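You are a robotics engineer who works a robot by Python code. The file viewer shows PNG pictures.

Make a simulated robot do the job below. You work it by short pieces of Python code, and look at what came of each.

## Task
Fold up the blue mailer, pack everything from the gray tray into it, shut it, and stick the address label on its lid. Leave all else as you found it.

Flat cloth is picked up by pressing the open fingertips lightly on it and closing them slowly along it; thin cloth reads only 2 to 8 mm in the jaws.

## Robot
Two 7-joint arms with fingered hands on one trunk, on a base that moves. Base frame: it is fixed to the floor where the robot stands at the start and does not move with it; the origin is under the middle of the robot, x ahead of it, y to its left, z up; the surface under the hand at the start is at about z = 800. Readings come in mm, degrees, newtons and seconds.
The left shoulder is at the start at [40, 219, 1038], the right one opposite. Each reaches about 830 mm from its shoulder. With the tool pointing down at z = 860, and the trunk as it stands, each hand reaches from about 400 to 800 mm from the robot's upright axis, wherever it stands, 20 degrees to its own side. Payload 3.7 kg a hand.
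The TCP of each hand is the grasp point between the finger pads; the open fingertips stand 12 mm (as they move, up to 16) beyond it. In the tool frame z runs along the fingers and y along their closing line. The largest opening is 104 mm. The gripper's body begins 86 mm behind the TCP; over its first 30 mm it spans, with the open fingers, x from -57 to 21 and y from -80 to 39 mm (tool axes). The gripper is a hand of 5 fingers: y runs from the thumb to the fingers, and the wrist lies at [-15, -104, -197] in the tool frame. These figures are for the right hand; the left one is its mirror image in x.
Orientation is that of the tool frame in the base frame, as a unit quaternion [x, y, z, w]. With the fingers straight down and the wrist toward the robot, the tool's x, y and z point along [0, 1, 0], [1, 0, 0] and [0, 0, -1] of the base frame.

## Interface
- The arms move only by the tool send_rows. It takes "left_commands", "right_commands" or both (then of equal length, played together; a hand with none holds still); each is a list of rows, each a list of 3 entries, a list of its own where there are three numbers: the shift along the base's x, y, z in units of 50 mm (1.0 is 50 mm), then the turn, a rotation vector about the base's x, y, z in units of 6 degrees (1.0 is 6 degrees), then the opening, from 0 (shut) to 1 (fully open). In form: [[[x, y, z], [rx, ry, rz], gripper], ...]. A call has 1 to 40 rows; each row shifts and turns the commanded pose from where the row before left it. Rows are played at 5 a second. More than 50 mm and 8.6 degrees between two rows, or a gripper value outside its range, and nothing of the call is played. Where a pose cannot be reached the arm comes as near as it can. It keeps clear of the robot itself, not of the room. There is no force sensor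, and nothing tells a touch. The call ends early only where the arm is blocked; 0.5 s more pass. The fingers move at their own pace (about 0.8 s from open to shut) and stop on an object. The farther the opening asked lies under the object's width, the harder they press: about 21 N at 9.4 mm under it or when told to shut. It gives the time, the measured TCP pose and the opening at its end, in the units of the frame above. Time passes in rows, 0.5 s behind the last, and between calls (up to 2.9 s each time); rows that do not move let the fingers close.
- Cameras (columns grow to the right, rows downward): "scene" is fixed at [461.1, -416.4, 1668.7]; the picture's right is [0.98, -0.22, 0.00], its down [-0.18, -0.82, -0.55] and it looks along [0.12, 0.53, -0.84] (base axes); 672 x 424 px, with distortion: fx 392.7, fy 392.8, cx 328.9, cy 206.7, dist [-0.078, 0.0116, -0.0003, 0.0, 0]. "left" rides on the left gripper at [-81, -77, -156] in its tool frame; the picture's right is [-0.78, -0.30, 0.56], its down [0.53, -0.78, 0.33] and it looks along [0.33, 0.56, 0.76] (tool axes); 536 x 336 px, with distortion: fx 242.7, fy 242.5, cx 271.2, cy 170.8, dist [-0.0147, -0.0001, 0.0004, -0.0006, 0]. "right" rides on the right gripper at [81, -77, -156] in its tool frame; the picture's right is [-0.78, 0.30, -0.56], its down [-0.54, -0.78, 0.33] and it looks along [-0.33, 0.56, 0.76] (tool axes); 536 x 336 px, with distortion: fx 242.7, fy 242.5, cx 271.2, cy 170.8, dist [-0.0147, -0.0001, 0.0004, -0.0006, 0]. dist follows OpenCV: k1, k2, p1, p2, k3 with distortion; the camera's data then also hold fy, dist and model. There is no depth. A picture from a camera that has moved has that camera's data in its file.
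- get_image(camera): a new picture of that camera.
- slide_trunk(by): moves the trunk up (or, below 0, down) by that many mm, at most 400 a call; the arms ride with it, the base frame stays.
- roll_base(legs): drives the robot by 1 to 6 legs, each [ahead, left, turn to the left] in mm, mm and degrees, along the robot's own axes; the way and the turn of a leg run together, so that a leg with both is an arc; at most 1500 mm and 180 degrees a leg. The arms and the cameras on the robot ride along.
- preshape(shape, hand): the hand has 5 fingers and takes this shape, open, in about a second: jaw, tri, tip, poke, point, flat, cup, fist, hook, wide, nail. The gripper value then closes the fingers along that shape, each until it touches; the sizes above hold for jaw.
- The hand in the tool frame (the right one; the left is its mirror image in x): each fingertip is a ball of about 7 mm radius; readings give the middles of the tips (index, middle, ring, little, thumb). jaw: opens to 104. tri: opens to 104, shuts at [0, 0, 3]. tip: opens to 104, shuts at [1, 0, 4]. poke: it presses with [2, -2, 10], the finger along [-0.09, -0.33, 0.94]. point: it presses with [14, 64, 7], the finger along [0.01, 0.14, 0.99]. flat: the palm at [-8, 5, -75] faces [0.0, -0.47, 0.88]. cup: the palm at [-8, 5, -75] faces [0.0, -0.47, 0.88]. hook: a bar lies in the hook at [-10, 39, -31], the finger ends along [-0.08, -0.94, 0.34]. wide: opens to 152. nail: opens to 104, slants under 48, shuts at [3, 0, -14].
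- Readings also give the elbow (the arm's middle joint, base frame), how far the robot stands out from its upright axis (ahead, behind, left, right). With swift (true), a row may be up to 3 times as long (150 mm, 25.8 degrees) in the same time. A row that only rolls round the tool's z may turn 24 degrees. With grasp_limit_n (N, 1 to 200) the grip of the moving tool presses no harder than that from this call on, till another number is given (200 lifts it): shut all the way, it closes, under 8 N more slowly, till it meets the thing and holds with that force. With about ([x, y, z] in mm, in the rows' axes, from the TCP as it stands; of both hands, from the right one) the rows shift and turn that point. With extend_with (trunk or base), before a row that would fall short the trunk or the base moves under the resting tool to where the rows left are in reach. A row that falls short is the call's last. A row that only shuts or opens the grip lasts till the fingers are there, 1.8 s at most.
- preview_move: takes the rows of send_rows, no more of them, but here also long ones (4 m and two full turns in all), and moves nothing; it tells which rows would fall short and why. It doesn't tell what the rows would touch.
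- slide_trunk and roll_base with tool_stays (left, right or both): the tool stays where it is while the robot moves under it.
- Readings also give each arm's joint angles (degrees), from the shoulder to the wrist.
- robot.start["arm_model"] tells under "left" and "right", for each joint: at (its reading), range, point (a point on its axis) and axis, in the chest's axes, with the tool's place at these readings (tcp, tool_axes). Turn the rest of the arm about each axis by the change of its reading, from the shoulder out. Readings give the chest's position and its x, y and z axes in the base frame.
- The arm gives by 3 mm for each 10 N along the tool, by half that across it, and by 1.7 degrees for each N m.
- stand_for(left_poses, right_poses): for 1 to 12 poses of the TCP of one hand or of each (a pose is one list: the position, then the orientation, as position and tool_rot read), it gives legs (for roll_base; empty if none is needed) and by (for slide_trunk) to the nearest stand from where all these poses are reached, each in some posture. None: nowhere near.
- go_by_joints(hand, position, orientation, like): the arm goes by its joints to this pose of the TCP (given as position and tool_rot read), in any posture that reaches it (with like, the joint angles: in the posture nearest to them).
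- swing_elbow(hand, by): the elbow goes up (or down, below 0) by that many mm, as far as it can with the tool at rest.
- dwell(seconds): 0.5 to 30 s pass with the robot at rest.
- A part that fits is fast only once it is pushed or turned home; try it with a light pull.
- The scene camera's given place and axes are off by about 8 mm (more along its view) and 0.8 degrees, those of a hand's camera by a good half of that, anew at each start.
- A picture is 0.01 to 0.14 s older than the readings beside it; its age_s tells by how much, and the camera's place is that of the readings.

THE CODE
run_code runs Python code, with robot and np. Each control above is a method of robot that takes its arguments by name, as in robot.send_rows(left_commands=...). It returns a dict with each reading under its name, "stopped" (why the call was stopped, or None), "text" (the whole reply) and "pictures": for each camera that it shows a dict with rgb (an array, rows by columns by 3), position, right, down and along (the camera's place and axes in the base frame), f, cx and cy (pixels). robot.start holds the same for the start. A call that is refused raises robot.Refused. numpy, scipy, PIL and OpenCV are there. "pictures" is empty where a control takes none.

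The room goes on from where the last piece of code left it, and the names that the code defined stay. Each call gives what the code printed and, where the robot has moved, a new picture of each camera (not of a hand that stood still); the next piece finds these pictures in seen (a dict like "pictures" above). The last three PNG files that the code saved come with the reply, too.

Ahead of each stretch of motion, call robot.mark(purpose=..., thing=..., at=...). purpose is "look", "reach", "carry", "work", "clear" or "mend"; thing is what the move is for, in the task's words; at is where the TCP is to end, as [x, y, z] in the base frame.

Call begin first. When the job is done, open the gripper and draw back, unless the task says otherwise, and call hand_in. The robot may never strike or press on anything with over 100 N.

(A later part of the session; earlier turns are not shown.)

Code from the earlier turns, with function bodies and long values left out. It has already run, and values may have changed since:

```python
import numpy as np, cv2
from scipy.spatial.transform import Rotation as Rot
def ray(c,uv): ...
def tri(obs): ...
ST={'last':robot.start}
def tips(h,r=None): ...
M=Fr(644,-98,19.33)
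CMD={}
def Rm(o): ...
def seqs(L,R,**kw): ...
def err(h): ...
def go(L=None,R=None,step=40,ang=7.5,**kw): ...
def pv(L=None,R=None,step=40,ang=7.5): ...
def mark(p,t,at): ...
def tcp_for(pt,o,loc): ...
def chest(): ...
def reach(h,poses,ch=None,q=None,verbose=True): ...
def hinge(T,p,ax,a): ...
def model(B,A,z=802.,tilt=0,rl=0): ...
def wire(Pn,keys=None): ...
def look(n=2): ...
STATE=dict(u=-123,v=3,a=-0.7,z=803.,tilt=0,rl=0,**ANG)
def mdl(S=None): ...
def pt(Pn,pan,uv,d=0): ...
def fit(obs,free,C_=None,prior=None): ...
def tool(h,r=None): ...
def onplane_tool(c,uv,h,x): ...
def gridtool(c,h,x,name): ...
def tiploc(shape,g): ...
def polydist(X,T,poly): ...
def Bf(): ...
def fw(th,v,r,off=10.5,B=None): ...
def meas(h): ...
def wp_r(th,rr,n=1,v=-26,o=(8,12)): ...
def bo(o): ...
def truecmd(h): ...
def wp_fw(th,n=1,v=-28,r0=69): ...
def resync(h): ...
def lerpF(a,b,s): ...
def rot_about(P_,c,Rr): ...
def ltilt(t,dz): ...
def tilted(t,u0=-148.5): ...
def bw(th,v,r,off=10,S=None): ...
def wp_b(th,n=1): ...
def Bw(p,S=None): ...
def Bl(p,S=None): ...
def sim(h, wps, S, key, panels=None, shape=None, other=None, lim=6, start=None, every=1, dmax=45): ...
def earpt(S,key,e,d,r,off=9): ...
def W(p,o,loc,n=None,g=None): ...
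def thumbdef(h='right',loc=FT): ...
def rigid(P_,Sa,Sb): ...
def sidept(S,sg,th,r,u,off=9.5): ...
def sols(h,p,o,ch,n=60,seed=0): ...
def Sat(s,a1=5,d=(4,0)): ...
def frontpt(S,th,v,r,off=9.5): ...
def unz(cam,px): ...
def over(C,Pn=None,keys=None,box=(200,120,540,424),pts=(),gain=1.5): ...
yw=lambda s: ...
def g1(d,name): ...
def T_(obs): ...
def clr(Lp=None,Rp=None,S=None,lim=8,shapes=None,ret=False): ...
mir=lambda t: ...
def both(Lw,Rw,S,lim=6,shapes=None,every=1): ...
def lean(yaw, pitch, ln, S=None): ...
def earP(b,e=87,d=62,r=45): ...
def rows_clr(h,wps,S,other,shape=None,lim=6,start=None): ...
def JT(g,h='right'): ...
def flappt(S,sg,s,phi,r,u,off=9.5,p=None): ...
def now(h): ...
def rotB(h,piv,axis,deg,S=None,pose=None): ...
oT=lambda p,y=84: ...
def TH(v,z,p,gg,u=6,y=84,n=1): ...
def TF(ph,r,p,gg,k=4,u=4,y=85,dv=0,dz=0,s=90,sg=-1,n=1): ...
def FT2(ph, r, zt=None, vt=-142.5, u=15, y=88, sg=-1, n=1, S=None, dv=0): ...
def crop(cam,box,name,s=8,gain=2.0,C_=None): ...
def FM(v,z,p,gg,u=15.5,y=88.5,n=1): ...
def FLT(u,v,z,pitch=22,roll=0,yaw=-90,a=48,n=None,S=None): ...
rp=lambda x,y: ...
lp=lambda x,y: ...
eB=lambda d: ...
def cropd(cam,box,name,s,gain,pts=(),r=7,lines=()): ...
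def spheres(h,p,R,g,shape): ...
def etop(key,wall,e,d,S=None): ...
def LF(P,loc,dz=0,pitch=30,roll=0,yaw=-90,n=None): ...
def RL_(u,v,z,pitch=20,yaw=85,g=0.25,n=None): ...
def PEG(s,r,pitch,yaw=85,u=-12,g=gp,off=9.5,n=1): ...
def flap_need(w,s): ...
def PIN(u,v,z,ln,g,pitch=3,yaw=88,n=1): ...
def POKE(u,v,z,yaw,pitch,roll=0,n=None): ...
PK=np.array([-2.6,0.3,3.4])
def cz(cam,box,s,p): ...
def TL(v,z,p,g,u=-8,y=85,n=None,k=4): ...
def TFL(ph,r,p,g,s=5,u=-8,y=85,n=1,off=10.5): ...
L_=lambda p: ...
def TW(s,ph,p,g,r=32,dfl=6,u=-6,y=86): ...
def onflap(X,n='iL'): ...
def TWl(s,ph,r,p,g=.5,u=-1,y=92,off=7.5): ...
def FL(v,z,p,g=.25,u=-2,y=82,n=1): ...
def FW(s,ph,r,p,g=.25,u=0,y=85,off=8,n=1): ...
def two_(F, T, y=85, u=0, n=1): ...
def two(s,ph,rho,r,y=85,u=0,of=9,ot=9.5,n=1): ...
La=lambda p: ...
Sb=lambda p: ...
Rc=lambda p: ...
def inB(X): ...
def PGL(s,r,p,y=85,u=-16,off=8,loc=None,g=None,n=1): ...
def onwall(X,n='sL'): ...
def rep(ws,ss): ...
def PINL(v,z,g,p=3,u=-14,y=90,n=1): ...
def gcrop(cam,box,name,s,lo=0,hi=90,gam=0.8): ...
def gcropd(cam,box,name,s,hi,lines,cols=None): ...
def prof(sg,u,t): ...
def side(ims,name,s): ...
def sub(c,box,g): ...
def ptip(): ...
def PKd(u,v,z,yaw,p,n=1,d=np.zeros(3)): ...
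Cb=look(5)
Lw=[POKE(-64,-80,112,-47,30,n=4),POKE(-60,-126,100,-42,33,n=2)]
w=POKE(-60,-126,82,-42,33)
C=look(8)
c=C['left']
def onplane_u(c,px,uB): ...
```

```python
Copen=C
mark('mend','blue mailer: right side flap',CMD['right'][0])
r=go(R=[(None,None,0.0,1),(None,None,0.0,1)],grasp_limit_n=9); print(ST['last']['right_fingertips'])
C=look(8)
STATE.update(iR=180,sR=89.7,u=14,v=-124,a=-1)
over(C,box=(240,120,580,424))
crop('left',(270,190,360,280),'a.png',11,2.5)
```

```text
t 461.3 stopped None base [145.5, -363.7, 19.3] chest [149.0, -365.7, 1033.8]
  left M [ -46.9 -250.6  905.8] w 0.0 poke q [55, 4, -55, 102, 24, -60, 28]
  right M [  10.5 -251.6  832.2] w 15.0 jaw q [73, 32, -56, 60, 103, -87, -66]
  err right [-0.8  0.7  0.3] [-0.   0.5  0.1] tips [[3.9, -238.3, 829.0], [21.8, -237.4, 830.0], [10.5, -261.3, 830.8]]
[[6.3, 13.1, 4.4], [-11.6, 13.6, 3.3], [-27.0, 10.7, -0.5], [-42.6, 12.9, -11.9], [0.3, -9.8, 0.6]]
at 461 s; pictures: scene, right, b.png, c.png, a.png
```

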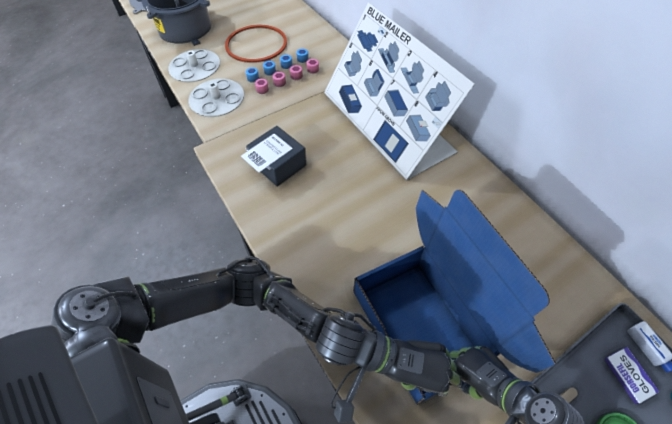

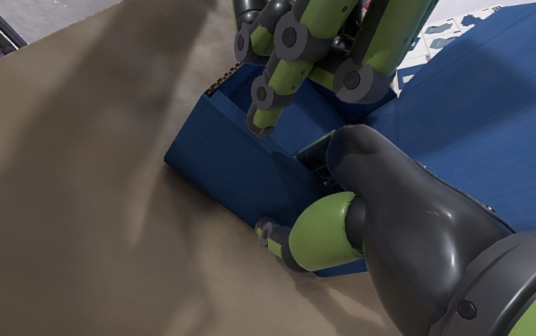

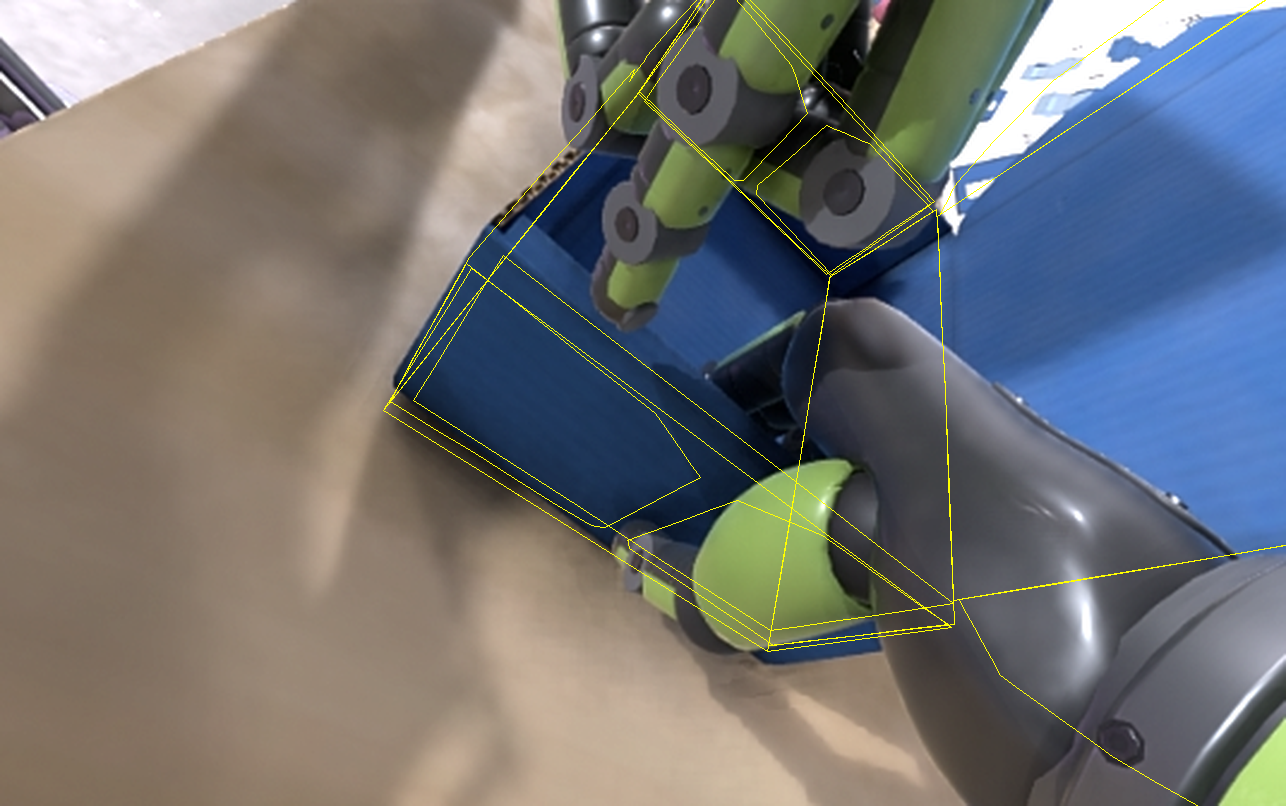

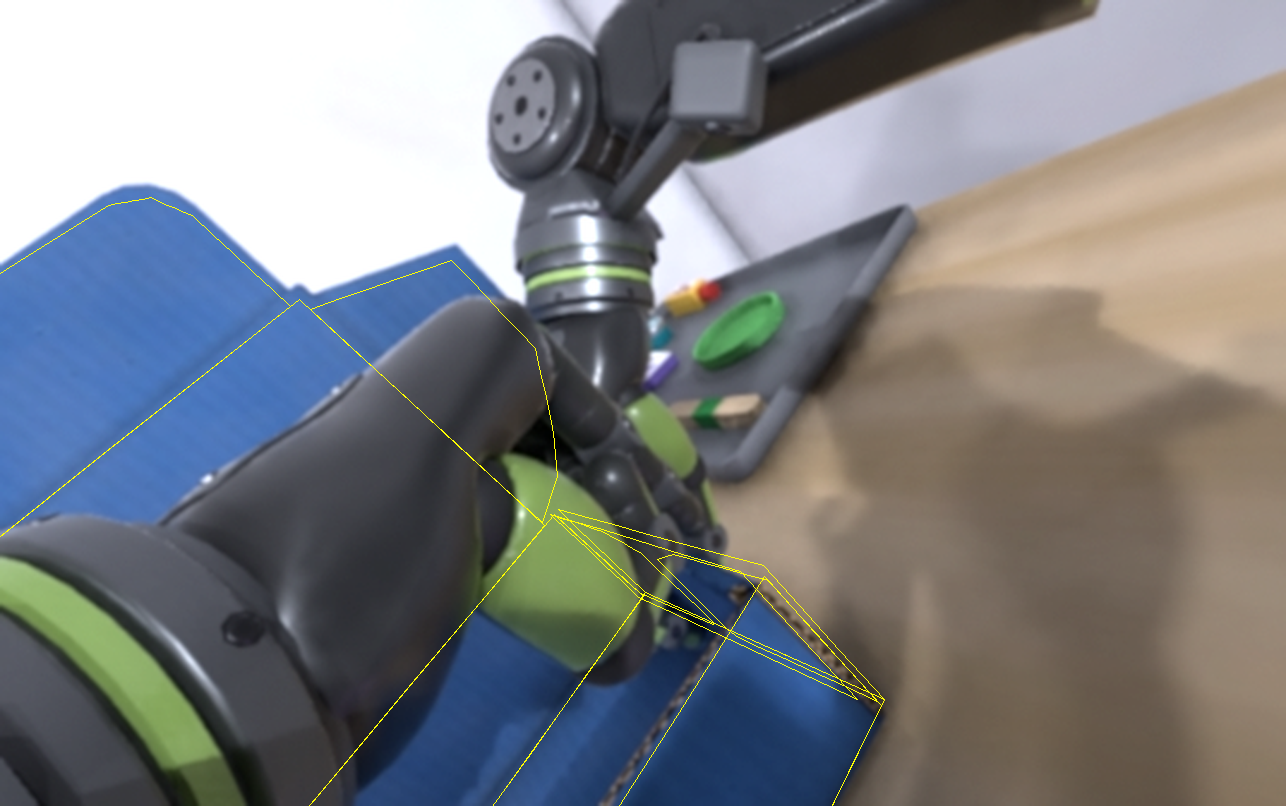

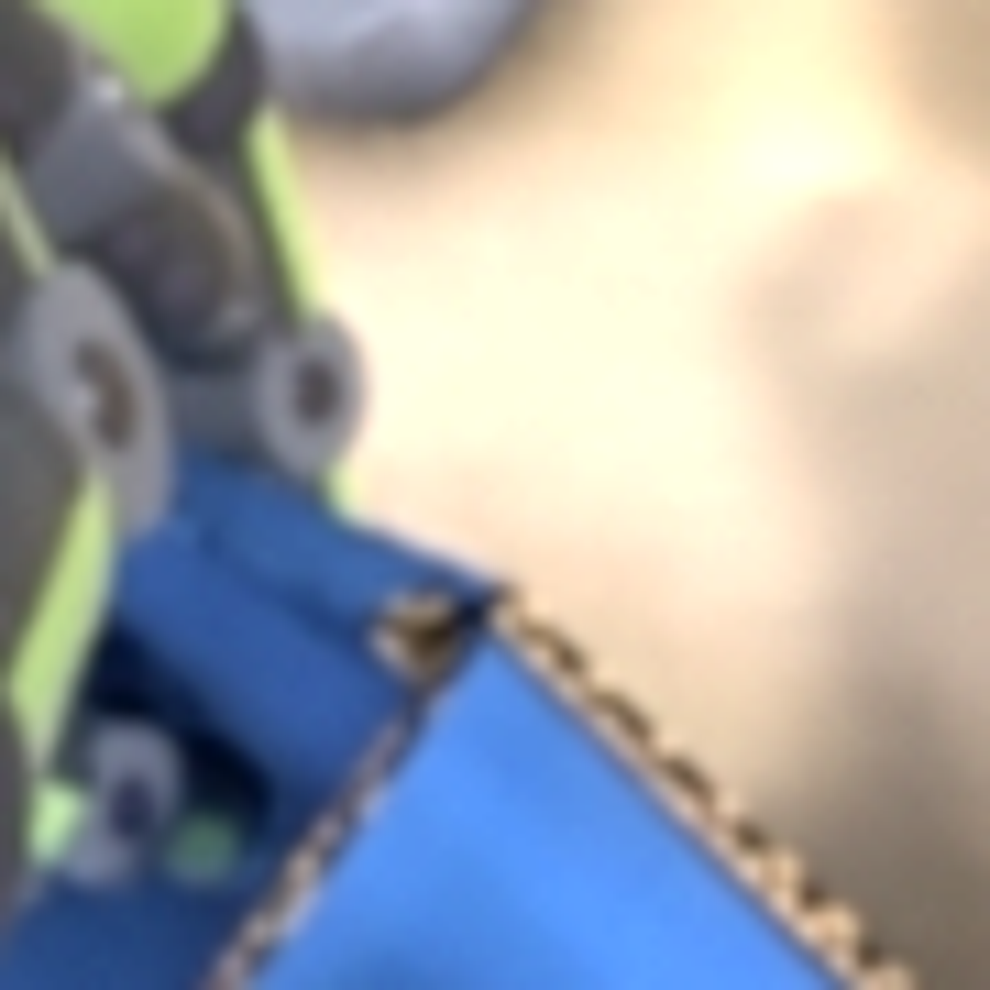

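```python
fit([('right','f',(-163,-129),(500,222)),('left','f',(-163,-129),(750,590)),('left','base',(-85.5,-131.5),(880,712)),('right','b',(163,125),(956,230)),('left','lid',(330,-121),(299,287)),('right','base',(-85.5,-131.5),(397,386))],['u','v','a','rl'])
over(C,box=(240,120,580,424))
print(Bl(M.l(tips('right'))).round(1)); print(ptip())
P=tri([(C['right'],unz('right',(521,215))),(C['left'],(270+378/11,190+628/11))]); print('ridge',P)
P=tri([(C['right'],unz('right',(492,226))),(C['left'],(270+508/11,190+590/11))]); print('walltop',P)
```

```text
{'u': 23.3, 'v': -125.5, 'a': -6.0, 'rl': -1.4} res [5.4 2.3 2.  6.2 1.3 1.8]
[[  -7.6 -114.2   26.5]
 [  10.1 -111.5   27.5]
 [  25.8 -112.7   30.9]
 [  41.2 -109.5   42.3]
 [   1.4 -136.4   28.3]]
[ -59.31491306 -133.40775138  100.37235077]
ridge (array([ 654.1742993 , -348.20123318,  885.27865559]), [array([-3. ,  0.7]), array([-2.3, -0.1])])
walltop (array([ 652.36809551, -355.34910298,  882.12049528]), [array([-4.7,  0.9]), array([-3.5,  0.1])])
at 461 s; pictures: a.png, b.png, c.png
```

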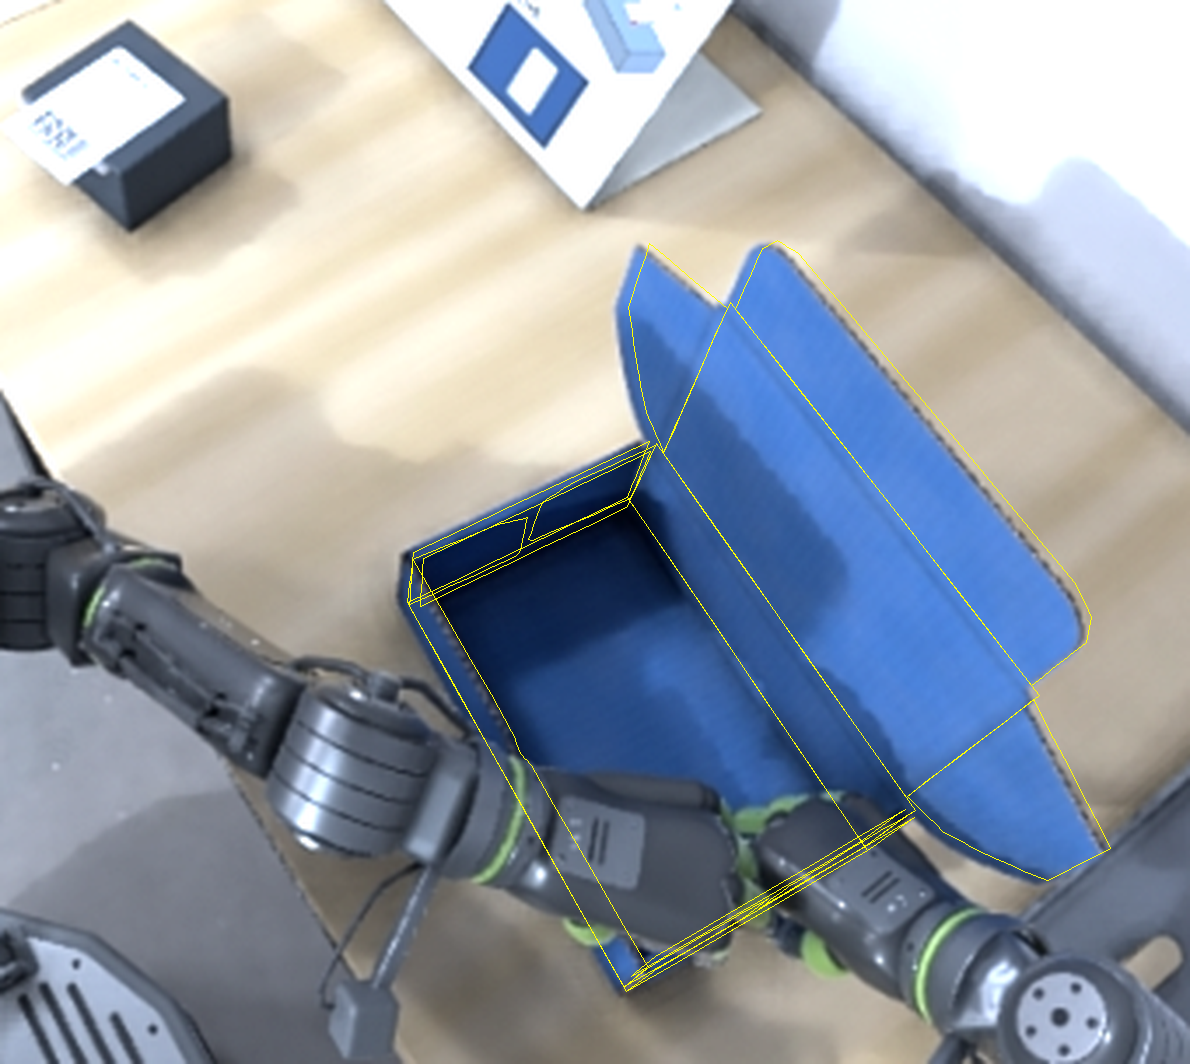

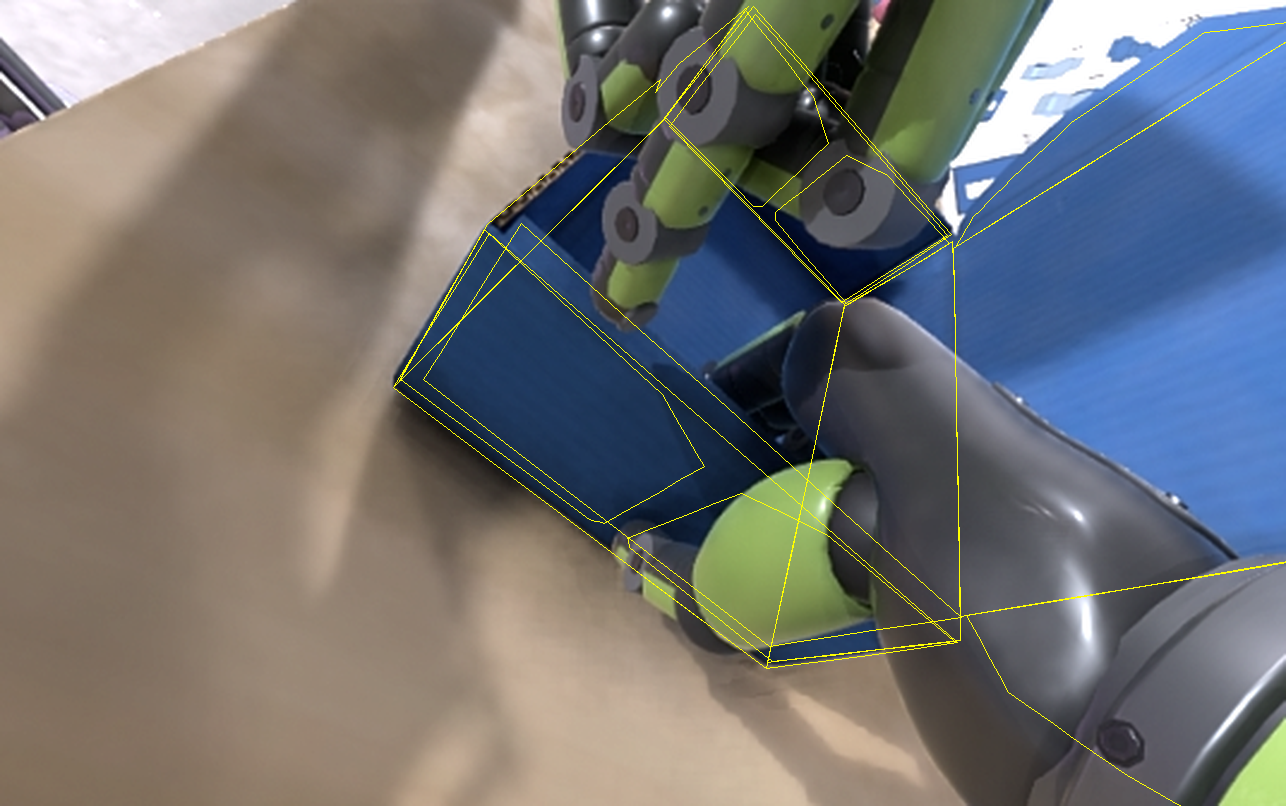

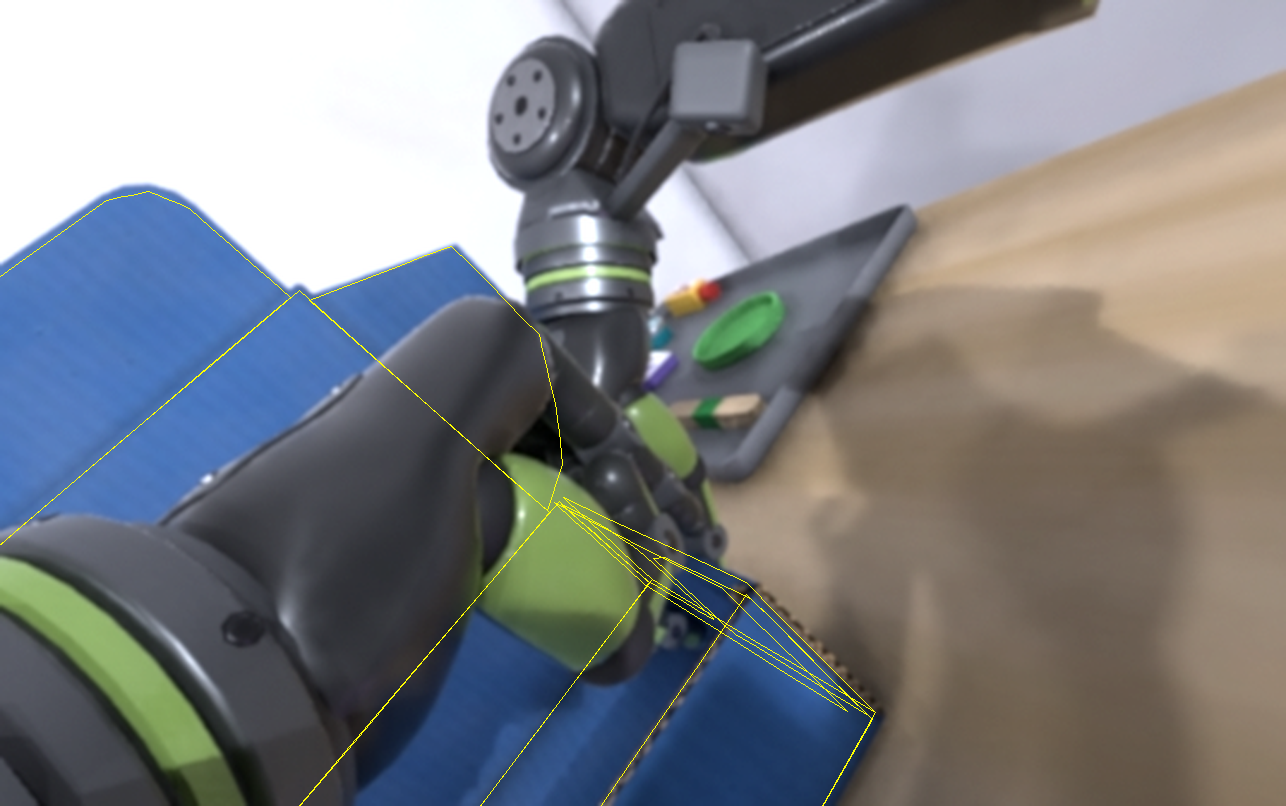

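```python
STATE.update(u=22,v=-122.7,a=-6,rl=0)
print(Bl(M.l([654.17,-348.2,885.3])),Bl(M.l([652.37,-355.35,882.1])),ptip())
Cpre=C
mark('mend','blue mailer: right spine',POKE(-57,-126,85,-41,33)[0])
e=err('left')[0]; off=ptip()-Bl(CMD['left'][0]+CMD['left'][1]@PK); print(off)
d=-np.array([*Rot.from_euler('z',STATE['a'],degrees=True).apply(off)[:2],0])
pR=CMD['right'][0].copy()
r=go(L=[PKd(-57,-126,95,-41,33,1,d),PKd(-57,-126,87,-41,33,1,d),PKd(-57,-126,84,-41,33,1,d)],R=[(pR+[0,0,-6],None,0.0,3)]); print(ptip().round(1))
C1=look(6)
r=go(L=[PKd(-57,-125,77,-41,33,2,d)]); print(ptip().round(1))
C=look(6)
bx=(270,200,350,260)
side([sub(C1['left'],bx,2.5),sub(C['left'],bx,2.5)],'a.png',10)
bx=(185,70,285,150)
side([sub(C1['right'],bx,2.5),sub(C['right'],bx,2.5)],'b.png',7)
```

```text
[ -82.49504845 -126.07576038   82.8       ] [ -85.89505208 -132.61812045   79.6       ] [ -57.66723109 -136.07421727  100.37235077]
[-1.14777392  2.48605137  0.37235077]
t 462.6 stopped None base [145.4, -363.8, 19.3] chest [149.0, -365.3, 1033.5]
  left M [ -47.4 -243.3  891. ] w 0.0 poke q [53, 6, -55, 103, 24, -58, 28]
  right M [  12.7 -252.1  827.9] w 10.8 jaw q [72, 31, -56, 59, 103, -87, -67]
  err left [-0.9 -2.   1.8] [-0.   0.1  0.8] tips [[-47.2, -246.0, 888.0], [-61.1, -215.9, 929.0], [-68.9, -229.7, 923.8]]
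  err right [1.3 0.1 2. ] [0.2 0.2 0.2] tips [[6.4, -241.4, 826.2], [24.0, -241.5, 825.6], [13.2, -260.2, 825.6]]
[ -55.9 -129.9   85.5]
t 463.5 stopped None base [145.5, -363.8, 19.3] chest [147.0, -367.1, 1034.0]
  left M [ -47.4 -241.3  888.9] w 0.0 poke q [53, 6, -55, 103, 24, -57, 28]
  right M [  12.6 -252.1  827.9] w 10.7 jaw q [72, 31, -56, 59, 103, -87, -68]
  err left [-0.9 -1.   6.7] [-0.4 -0.2  0.5] tips [[-45.6, -246.1, 886.9], [-61.1, -213.6, 926.6], [-68.9, -227.3, 921.5]]
[ -54.3 -129.8   84.4]
at 463 s; pictures: scene, right, left, a.png, b.png
```

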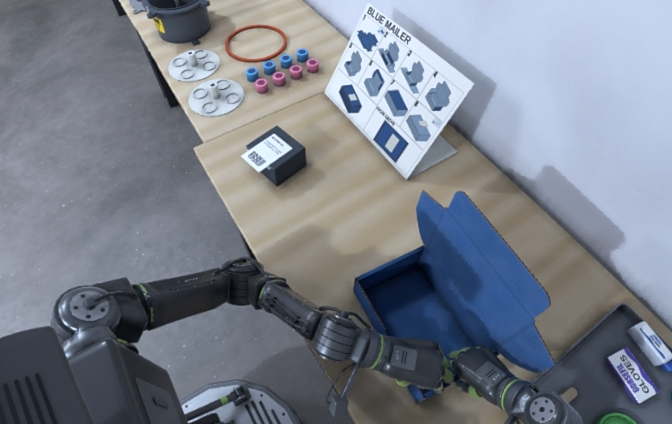

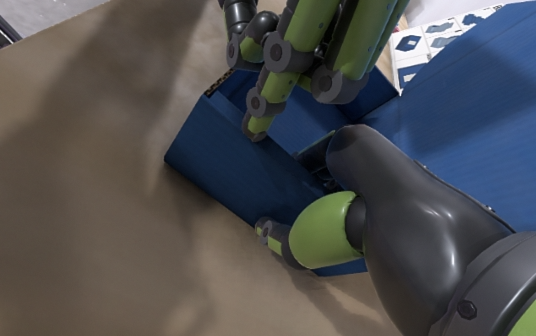

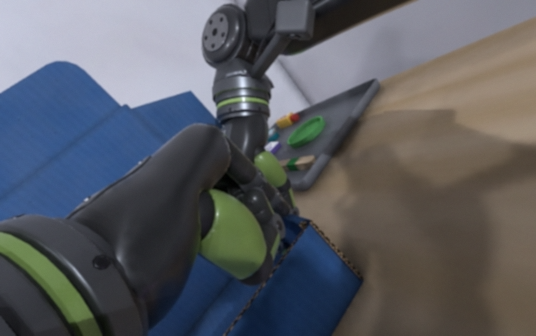

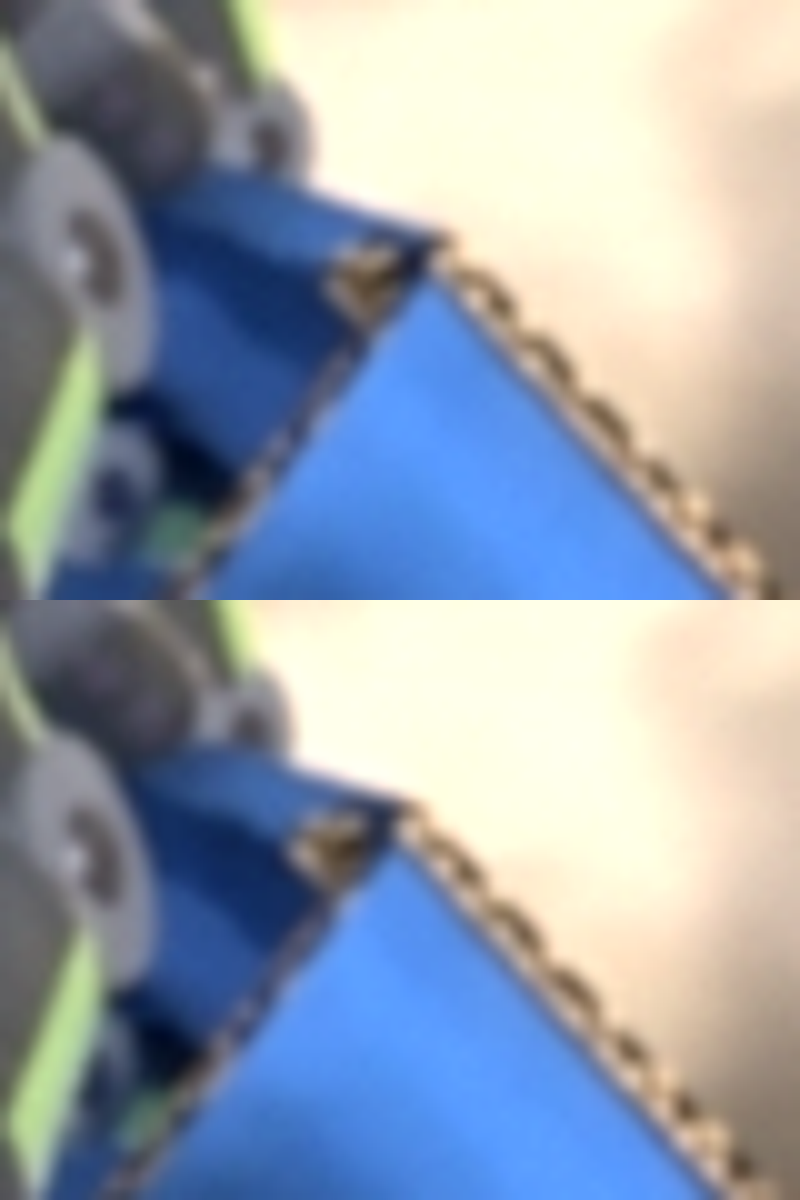

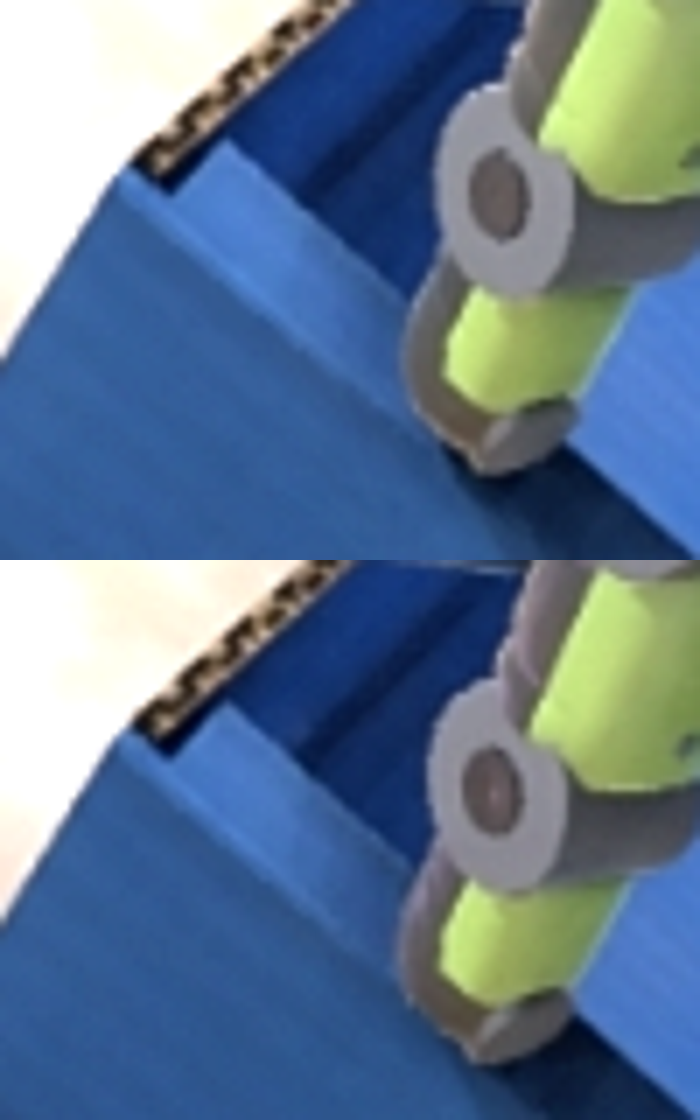

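```python
z0=np.zeros(3)
r=go(L=[PKd(-57,-126,90,-41,33,1,z0),PKd(-57,-122.5,92,-41,33,1,z0)]); print(ptip().round(1))
r=go(L=[PKd(-57,-122.5,85,-41,33,1,z0)]); print(ptip().round(1))
C1=look(6)
bx=(185,70,285,150)
side([sub(C['right'],bx,2.5),sub(C1['right'],bx,2.5)],'b.png',7)
```

```text
t 464.2 stopped None base [145.5, -363.7, 19.3] chest [149.0, -365.8, 1034.3]
  left M [ -47.9 -235.9  897.4] w 0.0 poke q [54, 7, -54, 104, 25, -59, 28]
  right M [  13.2 -251.8  827.8] w 10.7 jaw q [72, 31, -56, 59, 103, -87, -67]
  err left [-0.9 -0.7  0.2] [-0.1  0.2  0.6] tips [[-50.0, -238.1, 895.4], [-61.4, -208.4, 935.4], [-69.2, -222.1, 930.3]]
[ -59.6 -122.3   92.9]
t 464.7 stopped None base [145.5, -363.7, 19.3] chest [149.0, -365.9, 1034.3]
  left M [ -47.8 -236.9  890.9] w 0.0 poke q [53, 7, -54, 104, 24, -58, 28]
  right M [  13.1 -251.7  827.8] w 10.7 jaw q [72, 31, -56, 59, 103, -87, -67]
  err left [-0.8 -1.7  0.7] [-0.1  0.1  0.6] tips [[-49.9, -239.1, 888.9], [-61.5, -209.4, 928.8], [-69.3, -223.1, 923.7]]
[ -59.4 -123.2   86.4]
at 465 s; pictures: scene, left, b.png
```

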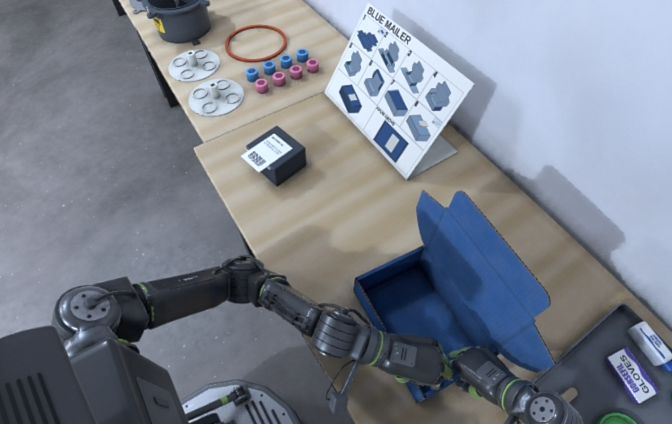

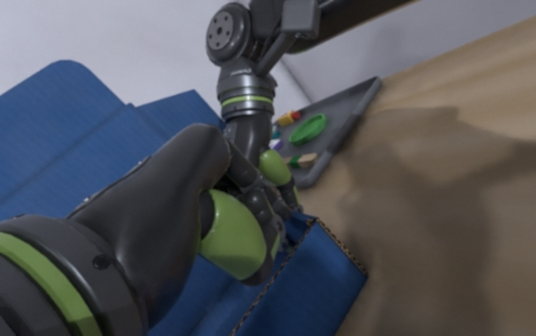

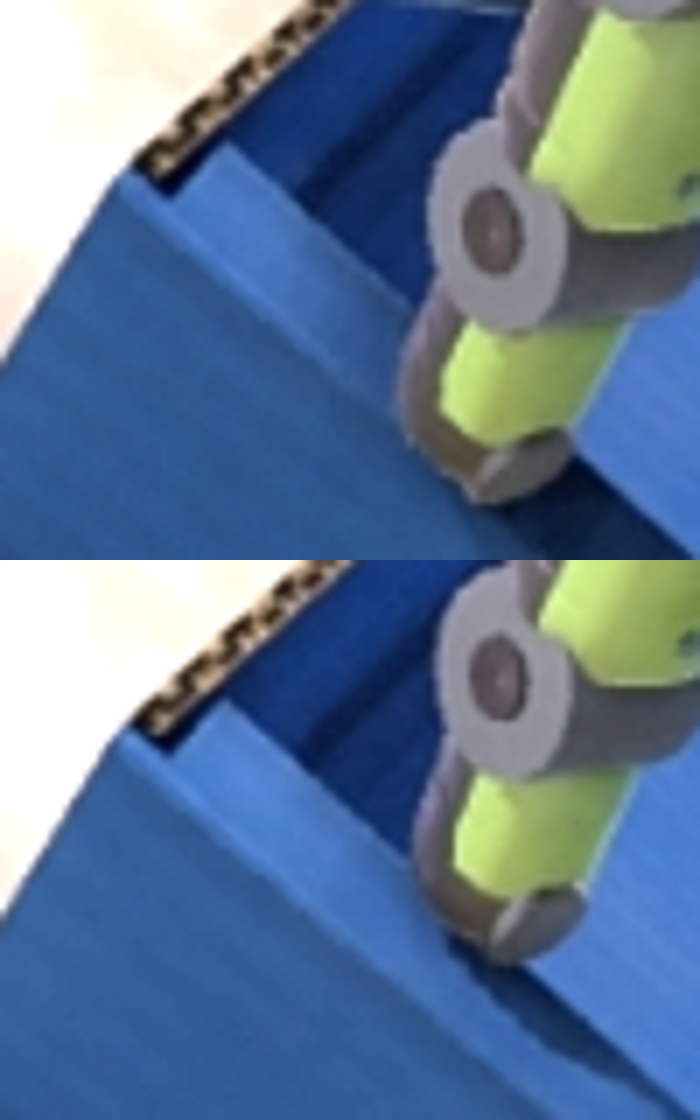

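```python
r=go(L=[PKd(-57,-124,82,-41,33,1,z0),PKd(-57,-124,77,-41,33,1,z0)]); print(ptip().round(1),ST['last']['right_fingertips'])
C=look(6)
bx=(185,70,285,150)
side([sub(C1['right'],bx,2.5),sub(C['right'],bx,2.5)],'b.png',7)
bx=(270,200,350,260)
side([sub(C1['left'],bx,2.5),sub(C['left'],bx,2.5)],'a.png',10)
```

```text
t 465.7 stopped None base [145.4, -363.7, 19.3] chest [147.9, -366.2, 1034.6]
  left M [ -48.6 -237.2  890.5] w 0.0 poke q [52, 7, -55, 104, 24, -58, 27]
  right M [  12.8 -252.1  827.8] w 10.7 jaw q [72, 31, -56, 59, 103, -87, -68]
  err left [-1.5 -0.4  8.3] [-0.6 -0.4  0.5] tips [[-49.4, -239.4, 887.8], [-62.5, -209.3, 928.1], [-70.3, -223.1, 923.0]]
[ -58.8 -123.5   85.3] [[6.0, 10.7, 2.7], [-11.6, 10.0, 3.2], [-26.2, 8.1, -0.4], [-42.0, 8.1, -11.4], [0.2, -10.0, 1.5]]
at 466 s; pictures: scene, b.png, a.png
```

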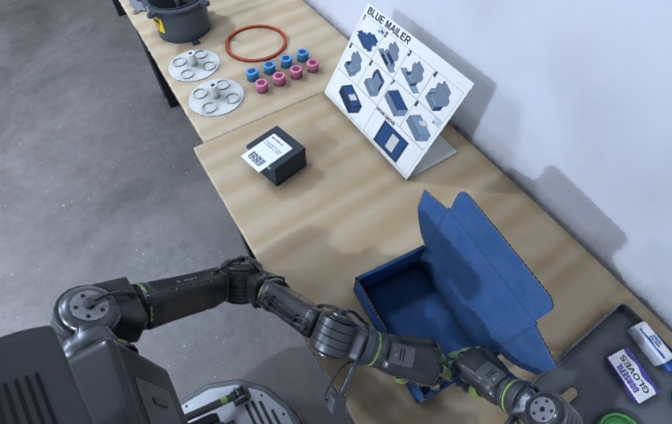

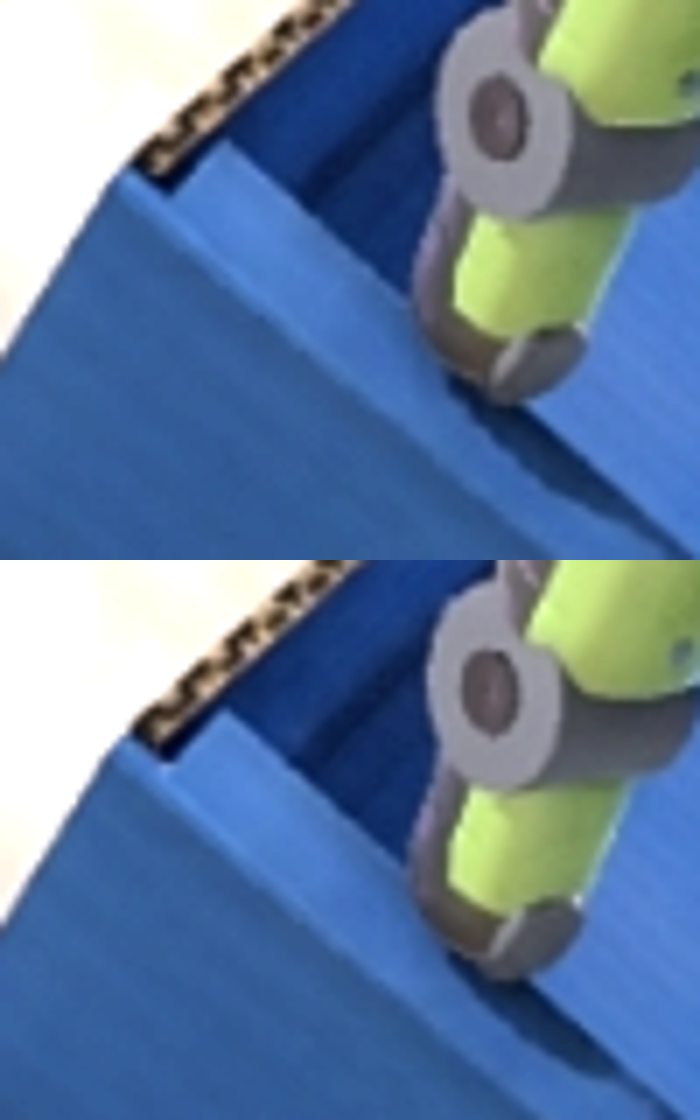

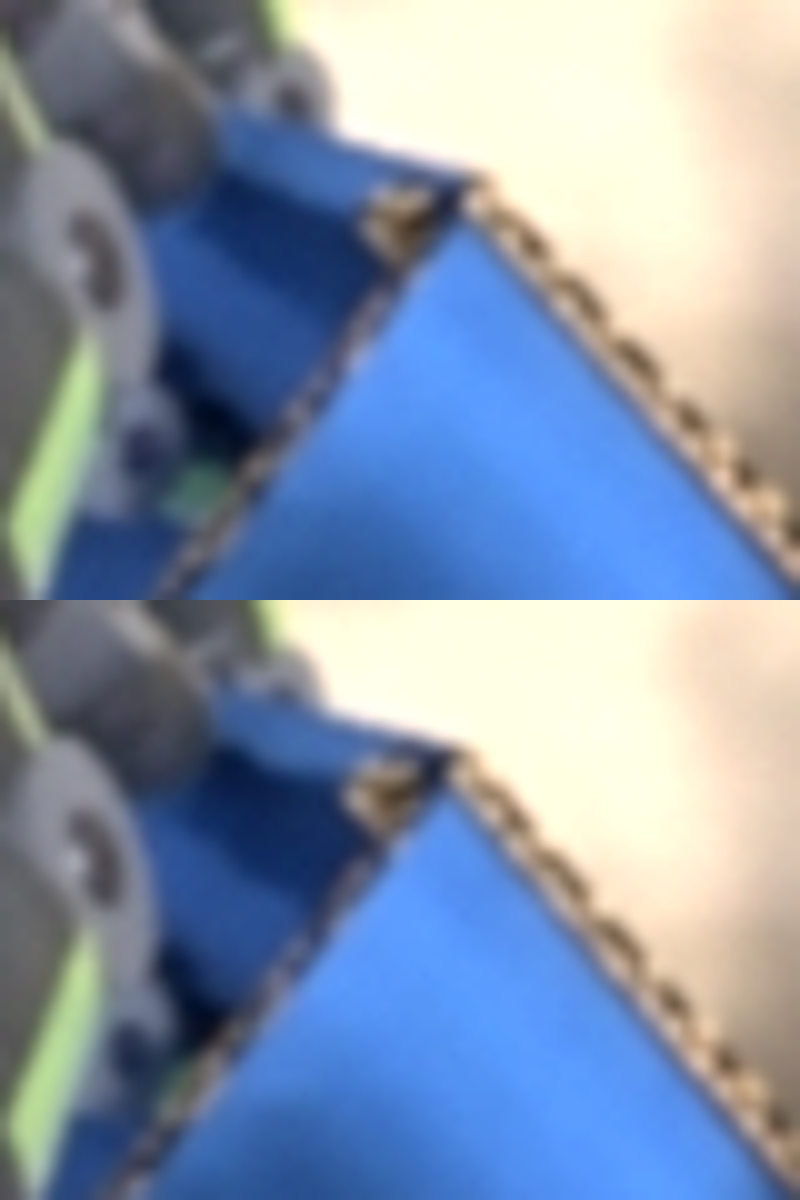

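```python
C1=C
mark('mend','blue mailer: right side flap',CMD['right'][0])
r=go(R=[(None,None,0.16,1)],grasp_limit_n=200); print(ptip().round(1),ST['last']['right_fingertips'])
C2=look(4)
r=go(R=[(None,None,0.0,1),(None,None,0.0,1)]); print(ptip().round(1),ST['last']['right_fingertips'])
C=look(6)
bx=(185,70,285,130)
side([sub(C1['right'],bx,2.5),sub(C2['right'],bx,2.5),sub(C['right'],bx,2.5)],'b.png',7)
bx=(270,200,350,245)
side([sub(C1['left'],bx,2.5),sub(C2['left'],bx,2.5),sub(C['left'],bx,2.5)],'a.png',10)
```

```text
t 467.5 stopped None base [145.5, -363.7, 19.3] chest [148.2, -365.1, 1034.8]
  left M [ -48.6 -237.7  888.1] w 0.0 poke q [52, 7, -55, 104, 24, -57, 27]
  right M [  12.2 -252.   825.1] w 17.4 jaw q [72, 31, -56, 59, 103, -87, -68]
  err right [ 0.8  0.2 -0.8] [0.2 0.2 0.6] tips [[5.9, -237.4, 823.3], [22.5, -238.3, 823.2], [12.6, -264.8, 822.4]]
[ -55.2 -126.7   84.6] [[5.8, 14.6, 3.1], [-10.8, 13.2, 3.1], [-26.9, 10.8, -0.1], [-42.1, 12.0, -11.6], [0.0, -13.0, 1.5]]
t 468.5 stopped None base [145.5, -363.7, 19.3] chest [148.6, -365.2, 1034.8]
  left M [ -47.4 -238.7  889. ] w 0.0 poke q [52, 7, -55, 103, 24, -57, 27]
  right M [  12.5 -252.3  825.1] w 12.7 jaw q [72, 31, -56, 59, 103, -87, -68]
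  err right [ 1.2 -0.  -0.8] [0.2 0.2 0.6] tips [[6.4, -239.3, 824.1], [23.1, -242.8, 822.1], [13.3, -264.0, 821.9]]
[ -54.8 -127.    85.3] [[5.7, 13.0, 2.2], [-10.9, 8.8, 3.8], [-28.4, 8.2, -0.2], [-42.6, 9.6, -11.7], [-0.4, -12.0, 2.1]]
at 469 s; pictures: scene, b.png, a.png
```

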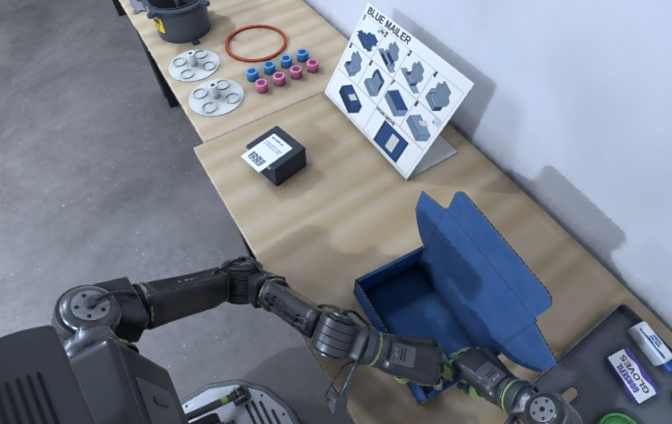

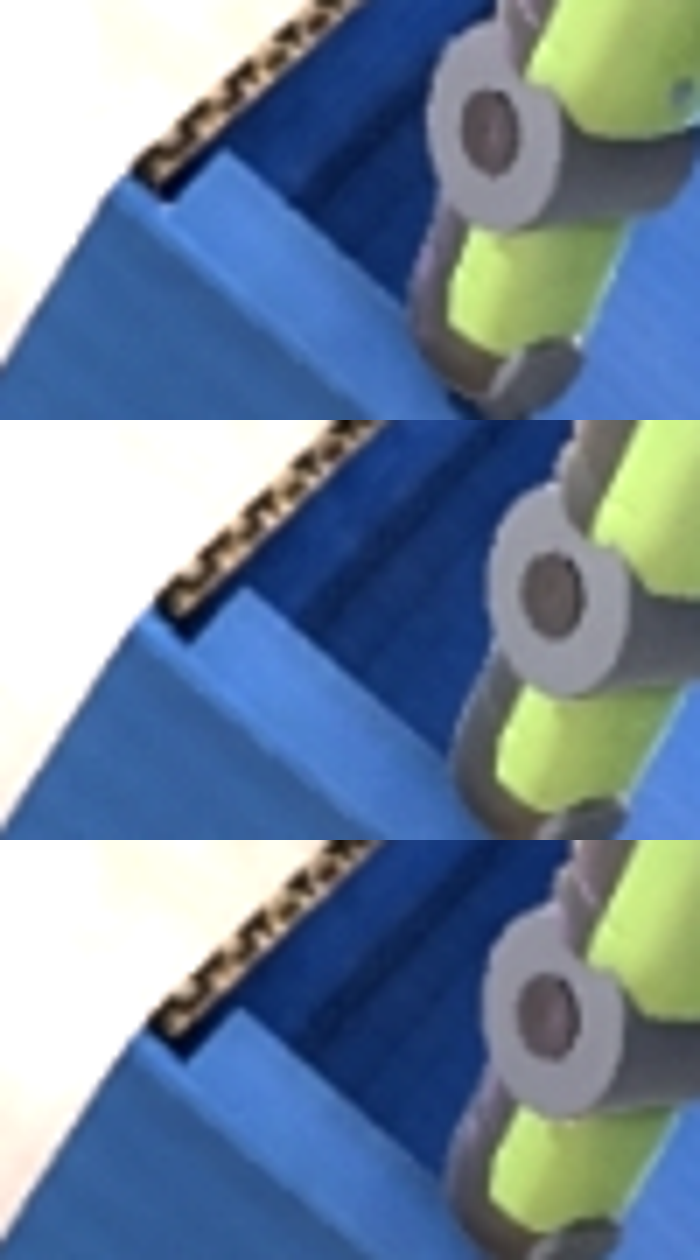

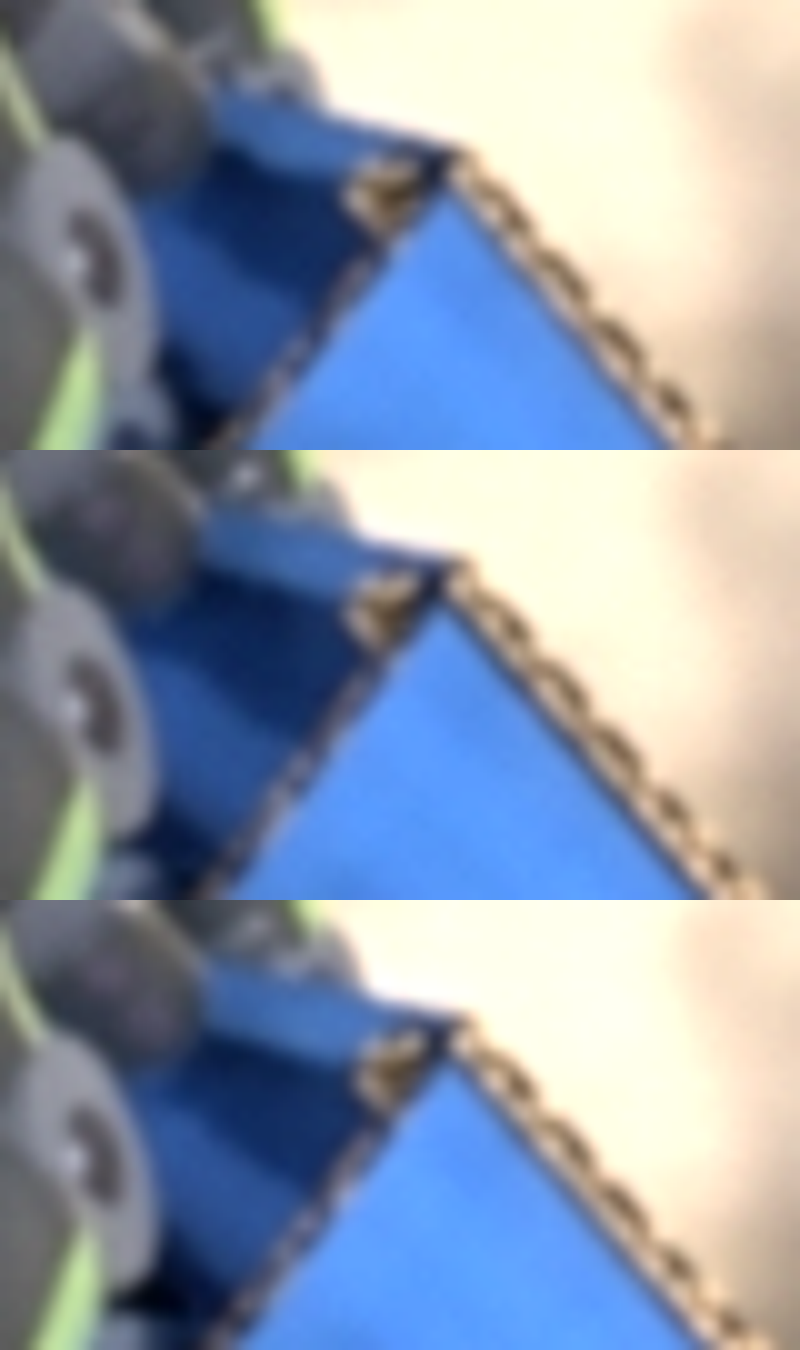

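```python
r=go(L=[PKd(-57,-124,91,-41,33,2,z0)]); print(ptip().round(1))
r=go(R=[(pR+[0,0,-5],None,0.16,2)]); print(ST['last']['right_fingertips'])
C=look(6)
print(Bl(M.l(tips('right'))).round(1))
crop('right',(170,60,300,170),'b.png',7,2.5)
crop('left',(270,190,360,270),'a.png',10,2.5)
```

```text
t 469.4 stopped None base [145.5, -363.8, 19.3] chest [149.6, -366.5, 1033.3]
  left M [ -47.  -238.2  893.8] w 0.0 poke q [54, 7, -54, 104, 24, -59, 27]
  right M [  13.3 -252.3  824.8] w 8.6 jaw q [72, 31, -56, 59, 103, -87, -68]
  err left [ 0.2 -1.4 -2.4] [0.  0.2 0.6] tips [[-51.3, -238.1, 890.4], [-60.6, -210.7, 931.8], [-68.4, -224.5, 926.7]]
[ -60.9 -122.4   87.9]
t 471.3 stopped None base [145.5, -363.8, 19.3] chest [149.7, -366.6, 1033.3]
  left M [ -47.  -238.5  893.9] w 0.0 poke q [54, 7, -54, 104, 24, -59, 27]
  right M [  11.4 -253.1  825.8] w 16.2 jaw q [72, 32, -56, 60, 103, -87, -68]
  err right [ 0.  -0.9 -1.1] [0.1 0.1 0.5] tips [[5.2, -238.3, 824.6], [21.9, -240.4, 822.3], [10.8, -267.0, 822.3]]
[[5.7, 14.8, 2.5], [-10.9, 12.0, 4.6], [-27.9, 9.5, -0.5], [-41.8, 12.0, -11.8], [1.0, -14.1, 2.2]]
[[  -4.6 -116.8   22.1]
 [  12.2 -117.1   19.8]
 [  29.4 -117.7   24.6]
 [  43.  -114.4   36.1]
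 [   3.9 -144.7   19.8]]
at 471 s; pictures: scene, right, left, b.png, a.png
```

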